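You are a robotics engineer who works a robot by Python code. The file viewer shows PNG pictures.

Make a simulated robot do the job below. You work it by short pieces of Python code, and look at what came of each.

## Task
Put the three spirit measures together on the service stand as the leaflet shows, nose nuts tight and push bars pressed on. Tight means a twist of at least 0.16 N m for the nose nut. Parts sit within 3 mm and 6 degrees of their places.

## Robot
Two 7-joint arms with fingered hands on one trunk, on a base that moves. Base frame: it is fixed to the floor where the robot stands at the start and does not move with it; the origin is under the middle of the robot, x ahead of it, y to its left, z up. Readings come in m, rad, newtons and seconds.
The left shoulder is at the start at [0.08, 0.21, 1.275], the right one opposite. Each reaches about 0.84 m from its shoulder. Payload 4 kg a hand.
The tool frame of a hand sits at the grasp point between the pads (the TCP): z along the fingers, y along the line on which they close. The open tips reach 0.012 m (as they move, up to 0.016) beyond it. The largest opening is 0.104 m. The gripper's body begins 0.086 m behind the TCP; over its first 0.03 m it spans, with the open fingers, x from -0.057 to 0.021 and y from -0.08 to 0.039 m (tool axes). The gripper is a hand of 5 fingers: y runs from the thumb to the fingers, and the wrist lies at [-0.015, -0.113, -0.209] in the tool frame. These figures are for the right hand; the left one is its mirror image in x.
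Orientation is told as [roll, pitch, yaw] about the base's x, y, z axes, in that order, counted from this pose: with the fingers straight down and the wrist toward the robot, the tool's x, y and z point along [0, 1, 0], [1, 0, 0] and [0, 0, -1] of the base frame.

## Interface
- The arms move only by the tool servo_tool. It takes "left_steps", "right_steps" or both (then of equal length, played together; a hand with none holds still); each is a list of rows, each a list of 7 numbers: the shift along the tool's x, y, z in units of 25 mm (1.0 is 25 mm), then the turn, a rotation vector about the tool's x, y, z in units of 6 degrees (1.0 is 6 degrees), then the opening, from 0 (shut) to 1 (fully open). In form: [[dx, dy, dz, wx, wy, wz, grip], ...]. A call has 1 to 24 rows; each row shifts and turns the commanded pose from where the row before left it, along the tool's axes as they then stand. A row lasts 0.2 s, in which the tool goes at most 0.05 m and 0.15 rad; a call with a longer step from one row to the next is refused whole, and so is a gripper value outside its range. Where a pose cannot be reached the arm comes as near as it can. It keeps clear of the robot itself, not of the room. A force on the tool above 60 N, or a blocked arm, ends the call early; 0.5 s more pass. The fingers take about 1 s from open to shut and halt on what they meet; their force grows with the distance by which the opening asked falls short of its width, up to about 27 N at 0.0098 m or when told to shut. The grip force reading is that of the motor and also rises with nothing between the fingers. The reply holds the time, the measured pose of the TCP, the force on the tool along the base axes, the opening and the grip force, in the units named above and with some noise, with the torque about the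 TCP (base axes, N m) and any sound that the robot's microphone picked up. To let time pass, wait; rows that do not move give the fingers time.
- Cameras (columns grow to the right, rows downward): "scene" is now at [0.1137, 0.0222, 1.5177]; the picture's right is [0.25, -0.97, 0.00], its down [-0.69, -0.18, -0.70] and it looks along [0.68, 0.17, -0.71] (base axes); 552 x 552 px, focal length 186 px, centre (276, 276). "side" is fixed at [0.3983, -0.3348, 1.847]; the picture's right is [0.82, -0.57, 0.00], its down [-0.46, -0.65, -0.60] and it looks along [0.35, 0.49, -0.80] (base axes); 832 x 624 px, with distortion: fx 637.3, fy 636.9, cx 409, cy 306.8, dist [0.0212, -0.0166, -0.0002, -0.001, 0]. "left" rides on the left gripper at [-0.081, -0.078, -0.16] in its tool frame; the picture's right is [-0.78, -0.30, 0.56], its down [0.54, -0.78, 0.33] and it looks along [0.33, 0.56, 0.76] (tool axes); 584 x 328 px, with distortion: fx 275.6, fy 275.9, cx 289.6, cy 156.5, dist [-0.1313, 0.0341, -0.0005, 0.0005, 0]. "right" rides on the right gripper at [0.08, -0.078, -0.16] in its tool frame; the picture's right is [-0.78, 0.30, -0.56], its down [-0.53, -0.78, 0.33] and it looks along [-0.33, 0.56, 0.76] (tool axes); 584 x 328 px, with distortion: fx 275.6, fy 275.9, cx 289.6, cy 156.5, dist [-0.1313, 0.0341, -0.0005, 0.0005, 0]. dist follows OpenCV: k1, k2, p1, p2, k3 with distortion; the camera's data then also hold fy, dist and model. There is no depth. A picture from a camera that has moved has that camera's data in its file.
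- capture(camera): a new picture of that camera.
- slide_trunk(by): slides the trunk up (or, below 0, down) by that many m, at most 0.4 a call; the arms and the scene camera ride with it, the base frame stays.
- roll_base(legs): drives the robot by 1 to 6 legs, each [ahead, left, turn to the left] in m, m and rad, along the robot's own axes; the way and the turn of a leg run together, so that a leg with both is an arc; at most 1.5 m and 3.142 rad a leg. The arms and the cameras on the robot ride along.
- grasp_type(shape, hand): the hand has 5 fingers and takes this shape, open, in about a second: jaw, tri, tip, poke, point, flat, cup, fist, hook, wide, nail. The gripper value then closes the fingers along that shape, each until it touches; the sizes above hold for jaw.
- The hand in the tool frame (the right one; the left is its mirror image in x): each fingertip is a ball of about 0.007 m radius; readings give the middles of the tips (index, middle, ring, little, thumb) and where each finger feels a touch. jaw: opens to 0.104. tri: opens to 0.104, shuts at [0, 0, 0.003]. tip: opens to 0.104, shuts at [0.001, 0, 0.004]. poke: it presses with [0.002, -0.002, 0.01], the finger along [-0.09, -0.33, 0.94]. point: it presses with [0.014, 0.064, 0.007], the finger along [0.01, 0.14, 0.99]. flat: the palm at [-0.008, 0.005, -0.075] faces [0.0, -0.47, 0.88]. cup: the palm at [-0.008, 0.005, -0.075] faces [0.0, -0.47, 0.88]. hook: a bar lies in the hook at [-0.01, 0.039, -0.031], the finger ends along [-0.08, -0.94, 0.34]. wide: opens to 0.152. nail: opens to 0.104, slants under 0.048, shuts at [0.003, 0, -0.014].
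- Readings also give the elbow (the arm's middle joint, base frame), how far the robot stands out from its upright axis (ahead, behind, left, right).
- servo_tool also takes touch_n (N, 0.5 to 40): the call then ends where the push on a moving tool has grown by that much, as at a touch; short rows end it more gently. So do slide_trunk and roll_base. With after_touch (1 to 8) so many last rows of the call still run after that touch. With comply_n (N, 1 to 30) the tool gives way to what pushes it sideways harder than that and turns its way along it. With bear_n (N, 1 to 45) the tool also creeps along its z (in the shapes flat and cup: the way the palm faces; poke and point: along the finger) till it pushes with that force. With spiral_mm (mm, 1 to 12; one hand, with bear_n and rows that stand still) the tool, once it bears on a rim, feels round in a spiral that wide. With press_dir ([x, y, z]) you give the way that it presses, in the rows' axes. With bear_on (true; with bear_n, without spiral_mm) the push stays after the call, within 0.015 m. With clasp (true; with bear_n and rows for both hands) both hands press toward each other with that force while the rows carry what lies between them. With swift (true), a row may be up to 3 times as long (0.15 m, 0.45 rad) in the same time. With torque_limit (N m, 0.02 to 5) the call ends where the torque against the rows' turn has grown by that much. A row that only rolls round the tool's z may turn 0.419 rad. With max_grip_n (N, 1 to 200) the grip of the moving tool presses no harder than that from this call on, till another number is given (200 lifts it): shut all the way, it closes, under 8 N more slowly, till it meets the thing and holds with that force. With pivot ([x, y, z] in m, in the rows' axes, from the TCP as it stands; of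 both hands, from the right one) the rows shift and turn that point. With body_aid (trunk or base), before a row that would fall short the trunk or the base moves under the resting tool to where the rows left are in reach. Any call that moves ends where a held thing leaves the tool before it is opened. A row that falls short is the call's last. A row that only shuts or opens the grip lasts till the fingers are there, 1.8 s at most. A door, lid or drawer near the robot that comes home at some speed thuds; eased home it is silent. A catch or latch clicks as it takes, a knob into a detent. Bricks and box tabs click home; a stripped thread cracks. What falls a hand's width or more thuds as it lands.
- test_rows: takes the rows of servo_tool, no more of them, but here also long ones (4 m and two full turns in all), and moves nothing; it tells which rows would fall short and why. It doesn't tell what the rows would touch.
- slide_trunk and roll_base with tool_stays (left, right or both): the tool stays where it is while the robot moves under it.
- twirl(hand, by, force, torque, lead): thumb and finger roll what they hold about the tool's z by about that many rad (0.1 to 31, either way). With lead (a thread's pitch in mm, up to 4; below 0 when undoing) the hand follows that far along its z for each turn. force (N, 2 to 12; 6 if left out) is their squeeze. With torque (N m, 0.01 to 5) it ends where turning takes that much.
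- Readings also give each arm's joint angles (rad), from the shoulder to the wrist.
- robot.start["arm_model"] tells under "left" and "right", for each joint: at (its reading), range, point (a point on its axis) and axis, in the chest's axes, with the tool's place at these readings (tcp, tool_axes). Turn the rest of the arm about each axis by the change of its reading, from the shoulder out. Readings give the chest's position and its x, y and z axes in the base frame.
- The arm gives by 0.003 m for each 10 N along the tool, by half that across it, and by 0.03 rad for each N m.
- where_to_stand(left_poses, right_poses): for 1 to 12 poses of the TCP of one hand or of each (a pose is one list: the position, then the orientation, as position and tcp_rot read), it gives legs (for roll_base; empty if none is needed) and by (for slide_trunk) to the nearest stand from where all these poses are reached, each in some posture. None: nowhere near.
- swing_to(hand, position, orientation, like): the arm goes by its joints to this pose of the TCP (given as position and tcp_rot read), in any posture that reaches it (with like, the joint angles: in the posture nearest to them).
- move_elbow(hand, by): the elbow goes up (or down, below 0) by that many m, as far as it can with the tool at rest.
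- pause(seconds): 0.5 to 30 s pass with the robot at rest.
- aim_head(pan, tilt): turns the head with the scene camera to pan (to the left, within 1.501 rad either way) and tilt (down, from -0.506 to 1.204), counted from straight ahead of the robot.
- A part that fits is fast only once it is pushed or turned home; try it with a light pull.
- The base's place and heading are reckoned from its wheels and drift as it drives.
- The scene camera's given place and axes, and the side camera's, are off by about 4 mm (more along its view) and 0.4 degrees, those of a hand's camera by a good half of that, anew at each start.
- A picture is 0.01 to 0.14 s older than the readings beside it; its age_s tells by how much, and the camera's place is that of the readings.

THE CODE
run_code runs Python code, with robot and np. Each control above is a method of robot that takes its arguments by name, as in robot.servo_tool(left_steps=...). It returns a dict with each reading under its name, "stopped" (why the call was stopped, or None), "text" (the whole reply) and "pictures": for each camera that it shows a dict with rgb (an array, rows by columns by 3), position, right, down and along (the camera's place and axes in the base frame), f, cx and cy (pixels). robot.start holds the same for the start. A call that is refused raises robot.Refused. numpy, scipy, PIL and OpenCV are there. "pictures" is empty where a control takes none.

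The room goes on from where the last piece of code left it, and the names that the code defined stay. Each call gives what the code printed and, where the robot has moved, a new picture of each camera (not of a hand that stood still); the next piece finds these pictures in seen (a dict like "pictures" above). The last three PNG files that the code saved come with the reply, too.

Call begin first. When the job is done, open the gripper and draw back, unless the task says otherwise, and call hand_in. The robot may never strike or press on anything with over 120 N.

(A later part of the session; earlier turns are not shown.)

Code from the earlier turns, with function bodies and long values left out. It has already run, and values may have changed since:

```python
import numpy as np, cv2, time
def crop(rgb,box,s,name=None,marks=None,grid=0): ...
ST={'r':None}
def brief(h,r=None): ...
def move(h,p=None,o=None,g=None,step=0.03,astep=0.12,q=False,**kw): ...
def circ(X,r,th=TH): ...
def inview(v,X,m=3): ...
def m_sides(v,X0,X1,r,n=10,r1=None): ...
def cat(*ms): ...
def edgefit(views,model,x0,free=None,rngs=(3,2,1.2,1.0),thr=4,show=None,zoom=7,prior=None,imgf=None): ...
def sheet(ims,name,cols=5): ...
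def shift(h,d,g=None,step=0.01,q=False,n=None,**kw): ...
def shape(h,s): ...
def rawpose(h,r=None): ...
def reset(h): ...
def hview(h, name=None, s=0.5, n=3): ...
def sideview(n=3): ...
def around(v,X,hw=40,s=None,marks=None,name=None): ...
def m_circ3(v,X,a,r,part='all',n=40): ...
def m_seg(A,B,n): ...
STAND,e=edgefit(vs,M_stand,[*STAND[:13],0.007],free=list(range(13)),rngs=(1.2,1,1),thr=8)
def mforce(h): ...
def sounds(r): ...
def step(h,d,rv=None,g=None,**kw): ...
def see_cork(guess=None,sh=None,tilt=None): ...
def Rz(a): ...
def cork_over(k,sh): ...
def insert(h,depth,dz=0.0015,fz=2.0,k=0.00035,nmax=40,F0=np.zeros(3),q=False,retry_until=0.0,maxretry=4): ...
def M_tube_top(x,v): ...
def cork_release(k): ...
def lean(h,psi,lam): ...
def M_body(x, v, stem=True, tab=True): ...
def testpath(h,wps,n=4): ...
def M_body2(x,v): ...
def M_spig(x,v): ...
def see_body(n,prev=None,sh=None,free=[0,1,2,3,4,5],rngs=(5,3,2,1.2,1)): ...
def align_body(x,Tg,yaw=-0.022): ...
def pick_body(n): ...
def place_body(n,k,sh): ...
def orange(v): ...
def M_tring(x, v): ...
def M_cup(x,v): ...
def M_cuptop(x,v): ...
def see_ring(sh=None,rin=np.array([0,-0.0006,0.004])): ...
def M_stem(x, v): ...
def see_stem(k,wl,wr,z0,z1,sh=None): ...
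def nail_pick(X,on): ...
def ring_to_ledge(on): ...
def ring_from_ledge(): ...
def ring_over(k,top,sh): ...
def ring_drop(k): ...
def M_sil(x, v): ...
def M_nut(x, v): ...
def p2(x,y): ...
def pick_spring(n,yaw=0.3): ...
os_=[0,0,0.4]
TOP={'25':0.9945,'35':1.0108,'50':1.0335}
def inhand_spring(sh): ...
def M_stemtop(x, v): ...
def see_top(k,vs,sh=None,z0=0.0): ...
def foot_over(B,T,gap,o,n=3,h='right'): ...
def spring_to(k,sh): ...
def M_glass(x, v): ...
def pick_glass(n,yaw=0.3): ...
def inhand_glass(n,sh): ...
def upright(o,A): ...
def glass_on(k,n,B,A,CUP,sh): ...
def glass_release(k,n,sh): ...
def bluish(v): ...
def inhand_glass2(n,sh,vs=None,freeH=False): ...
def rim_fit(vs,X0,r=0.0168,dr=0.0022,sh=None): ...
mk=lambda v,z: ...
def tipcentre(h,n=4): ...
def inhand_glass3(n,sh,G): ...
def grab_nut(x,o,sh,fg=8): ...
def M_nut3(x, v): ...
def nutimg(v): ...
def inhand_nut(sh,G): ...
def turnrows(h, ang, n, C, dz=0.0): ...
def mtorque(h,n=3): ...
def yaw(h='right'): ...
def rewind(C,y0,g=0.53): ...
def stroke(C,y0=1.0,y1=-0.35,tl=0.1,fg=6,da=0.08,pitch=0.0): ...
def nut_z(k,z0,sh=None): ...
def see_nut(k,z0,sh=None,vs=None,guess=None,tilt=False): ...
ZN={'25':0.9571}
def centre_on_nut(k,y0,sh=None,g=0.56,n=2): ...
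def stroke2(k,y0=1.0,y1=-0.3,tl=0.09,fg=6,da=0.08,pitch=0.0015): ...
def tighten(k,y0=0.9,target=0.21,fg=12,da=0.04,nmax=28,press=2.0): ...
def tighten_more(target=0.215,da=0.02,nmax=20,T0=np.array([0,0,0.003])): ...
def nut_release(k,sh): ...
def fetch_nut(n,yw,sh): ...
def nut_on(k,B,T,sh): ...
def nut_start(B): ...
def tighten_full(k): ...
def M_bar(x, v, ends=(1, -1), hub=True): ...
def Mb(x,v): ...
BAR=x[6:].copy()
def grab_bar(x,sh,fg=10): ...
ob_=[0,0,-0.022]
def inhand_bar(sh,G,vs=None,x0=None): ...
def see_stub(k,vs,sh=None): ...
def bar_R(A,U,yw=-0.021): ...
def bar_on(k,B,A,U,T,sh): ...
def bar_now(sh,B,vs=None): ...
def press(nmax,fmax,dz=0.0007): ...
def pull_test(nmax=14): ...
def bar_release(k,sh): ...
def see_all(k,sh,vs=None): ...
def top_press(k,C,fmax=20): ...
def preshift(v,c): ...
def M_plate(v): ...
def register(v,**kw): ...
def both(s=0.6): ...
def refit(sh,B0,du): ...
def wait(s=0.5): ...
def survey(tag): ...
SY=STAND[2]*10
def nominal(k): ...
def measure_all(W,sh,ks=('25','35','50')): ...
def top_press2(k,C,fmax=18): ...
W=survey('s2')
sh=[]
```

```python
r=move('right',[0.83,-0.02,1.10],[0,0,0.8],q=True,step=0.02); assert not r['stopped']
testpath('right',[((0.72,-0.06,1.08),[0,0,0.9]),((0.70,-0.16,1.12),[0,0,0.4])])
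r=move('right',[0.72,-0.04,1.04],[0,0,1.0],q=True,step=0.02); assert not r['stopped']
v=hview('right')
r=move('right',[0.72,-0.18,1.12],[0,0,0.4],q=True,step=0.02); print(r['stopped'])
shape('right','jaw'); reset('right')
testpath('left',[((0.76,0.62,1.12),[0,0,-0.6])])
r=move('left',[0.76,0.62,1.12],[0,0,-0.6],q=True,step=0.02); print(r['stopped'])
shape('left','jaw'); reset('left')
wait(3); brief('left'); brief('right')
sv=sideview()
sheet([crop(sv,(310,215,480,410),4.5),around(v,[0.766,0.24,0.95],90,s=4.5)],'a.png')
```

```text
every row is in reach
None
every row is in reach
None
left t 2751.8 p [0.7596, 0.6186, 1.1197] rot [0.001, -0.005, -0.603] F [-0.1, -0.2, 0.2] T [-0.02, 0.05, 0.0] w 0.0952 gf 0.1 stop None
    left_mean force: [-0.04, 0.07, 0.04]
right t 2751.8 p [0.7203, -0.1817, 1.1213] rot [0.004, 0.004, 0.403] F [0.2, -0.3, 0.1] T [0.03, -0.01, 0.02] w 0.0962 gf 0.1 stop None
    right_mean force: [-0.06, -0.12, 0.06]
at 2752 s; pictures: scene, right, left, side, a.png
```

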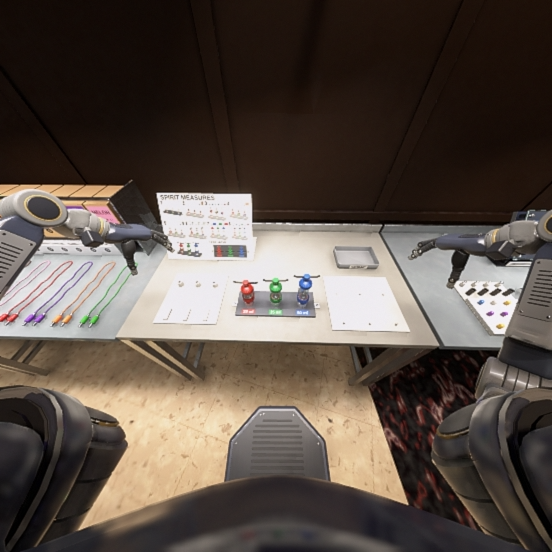

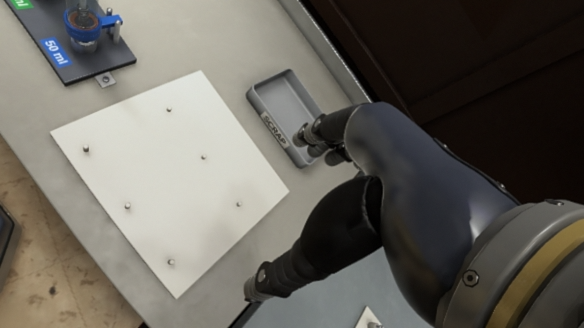

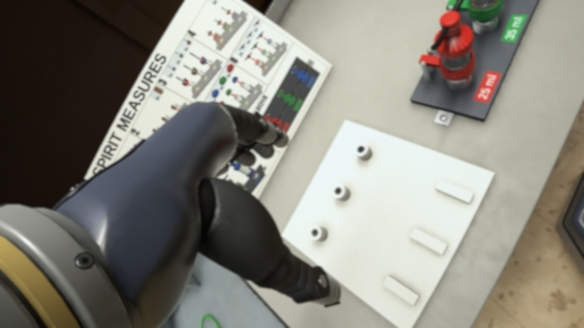

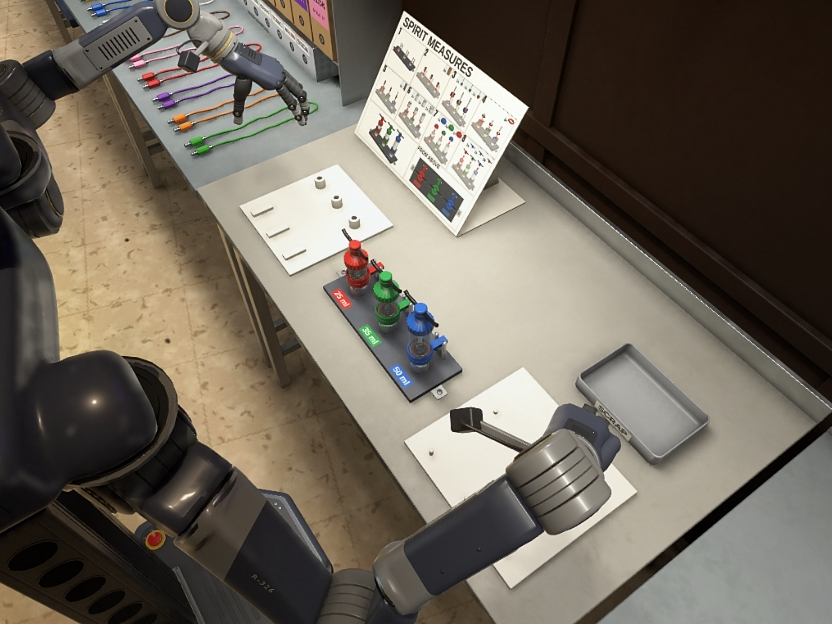

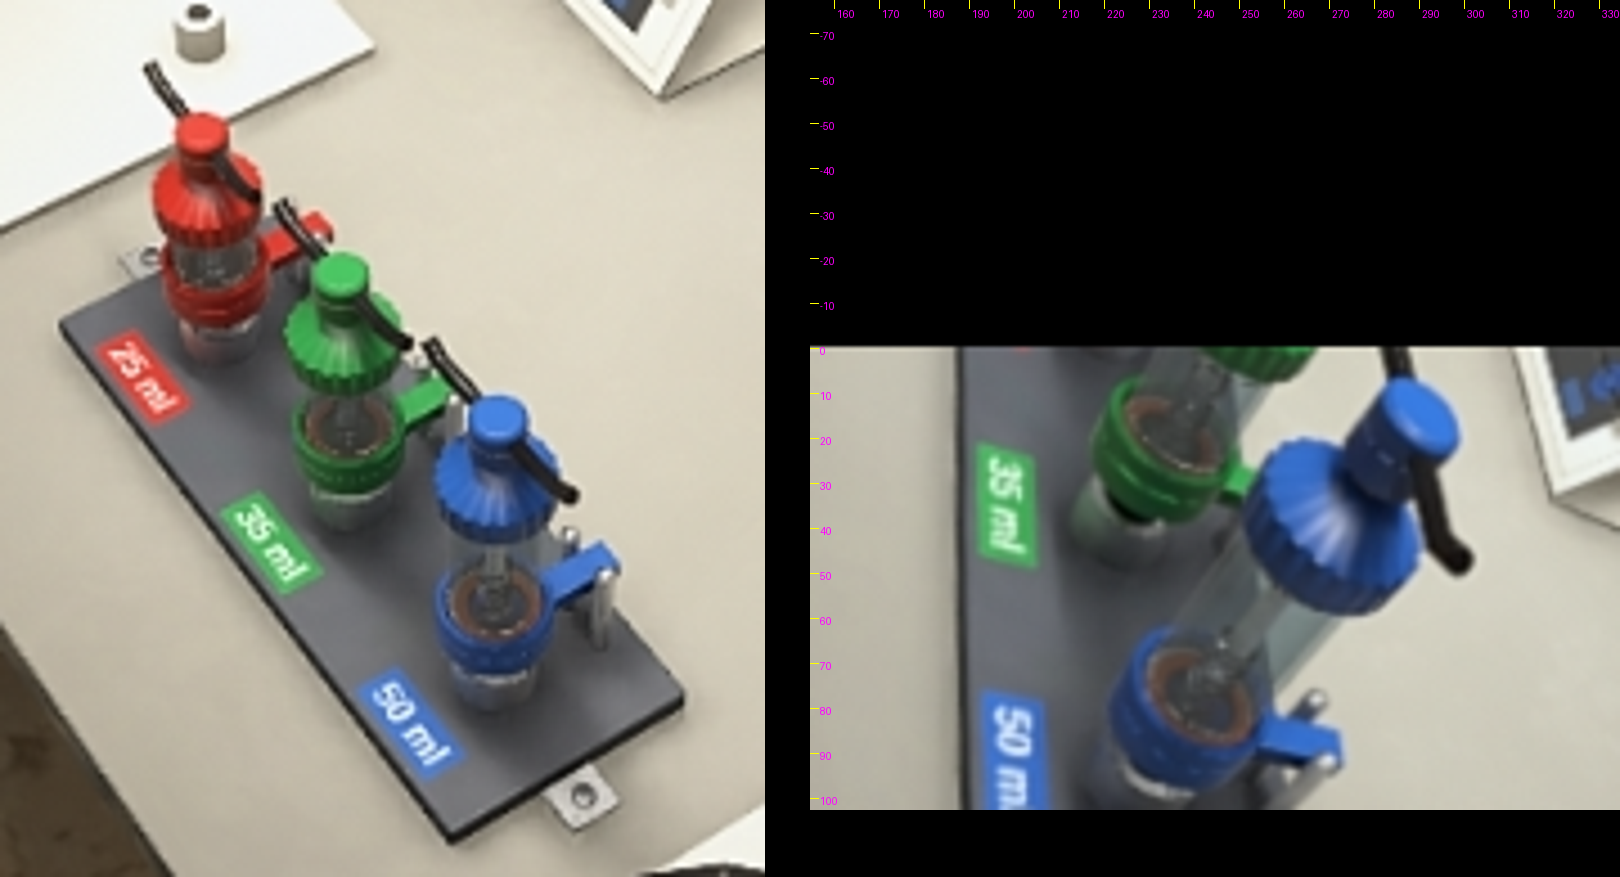

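Request:
hand_in()

```text
Handed in.
```

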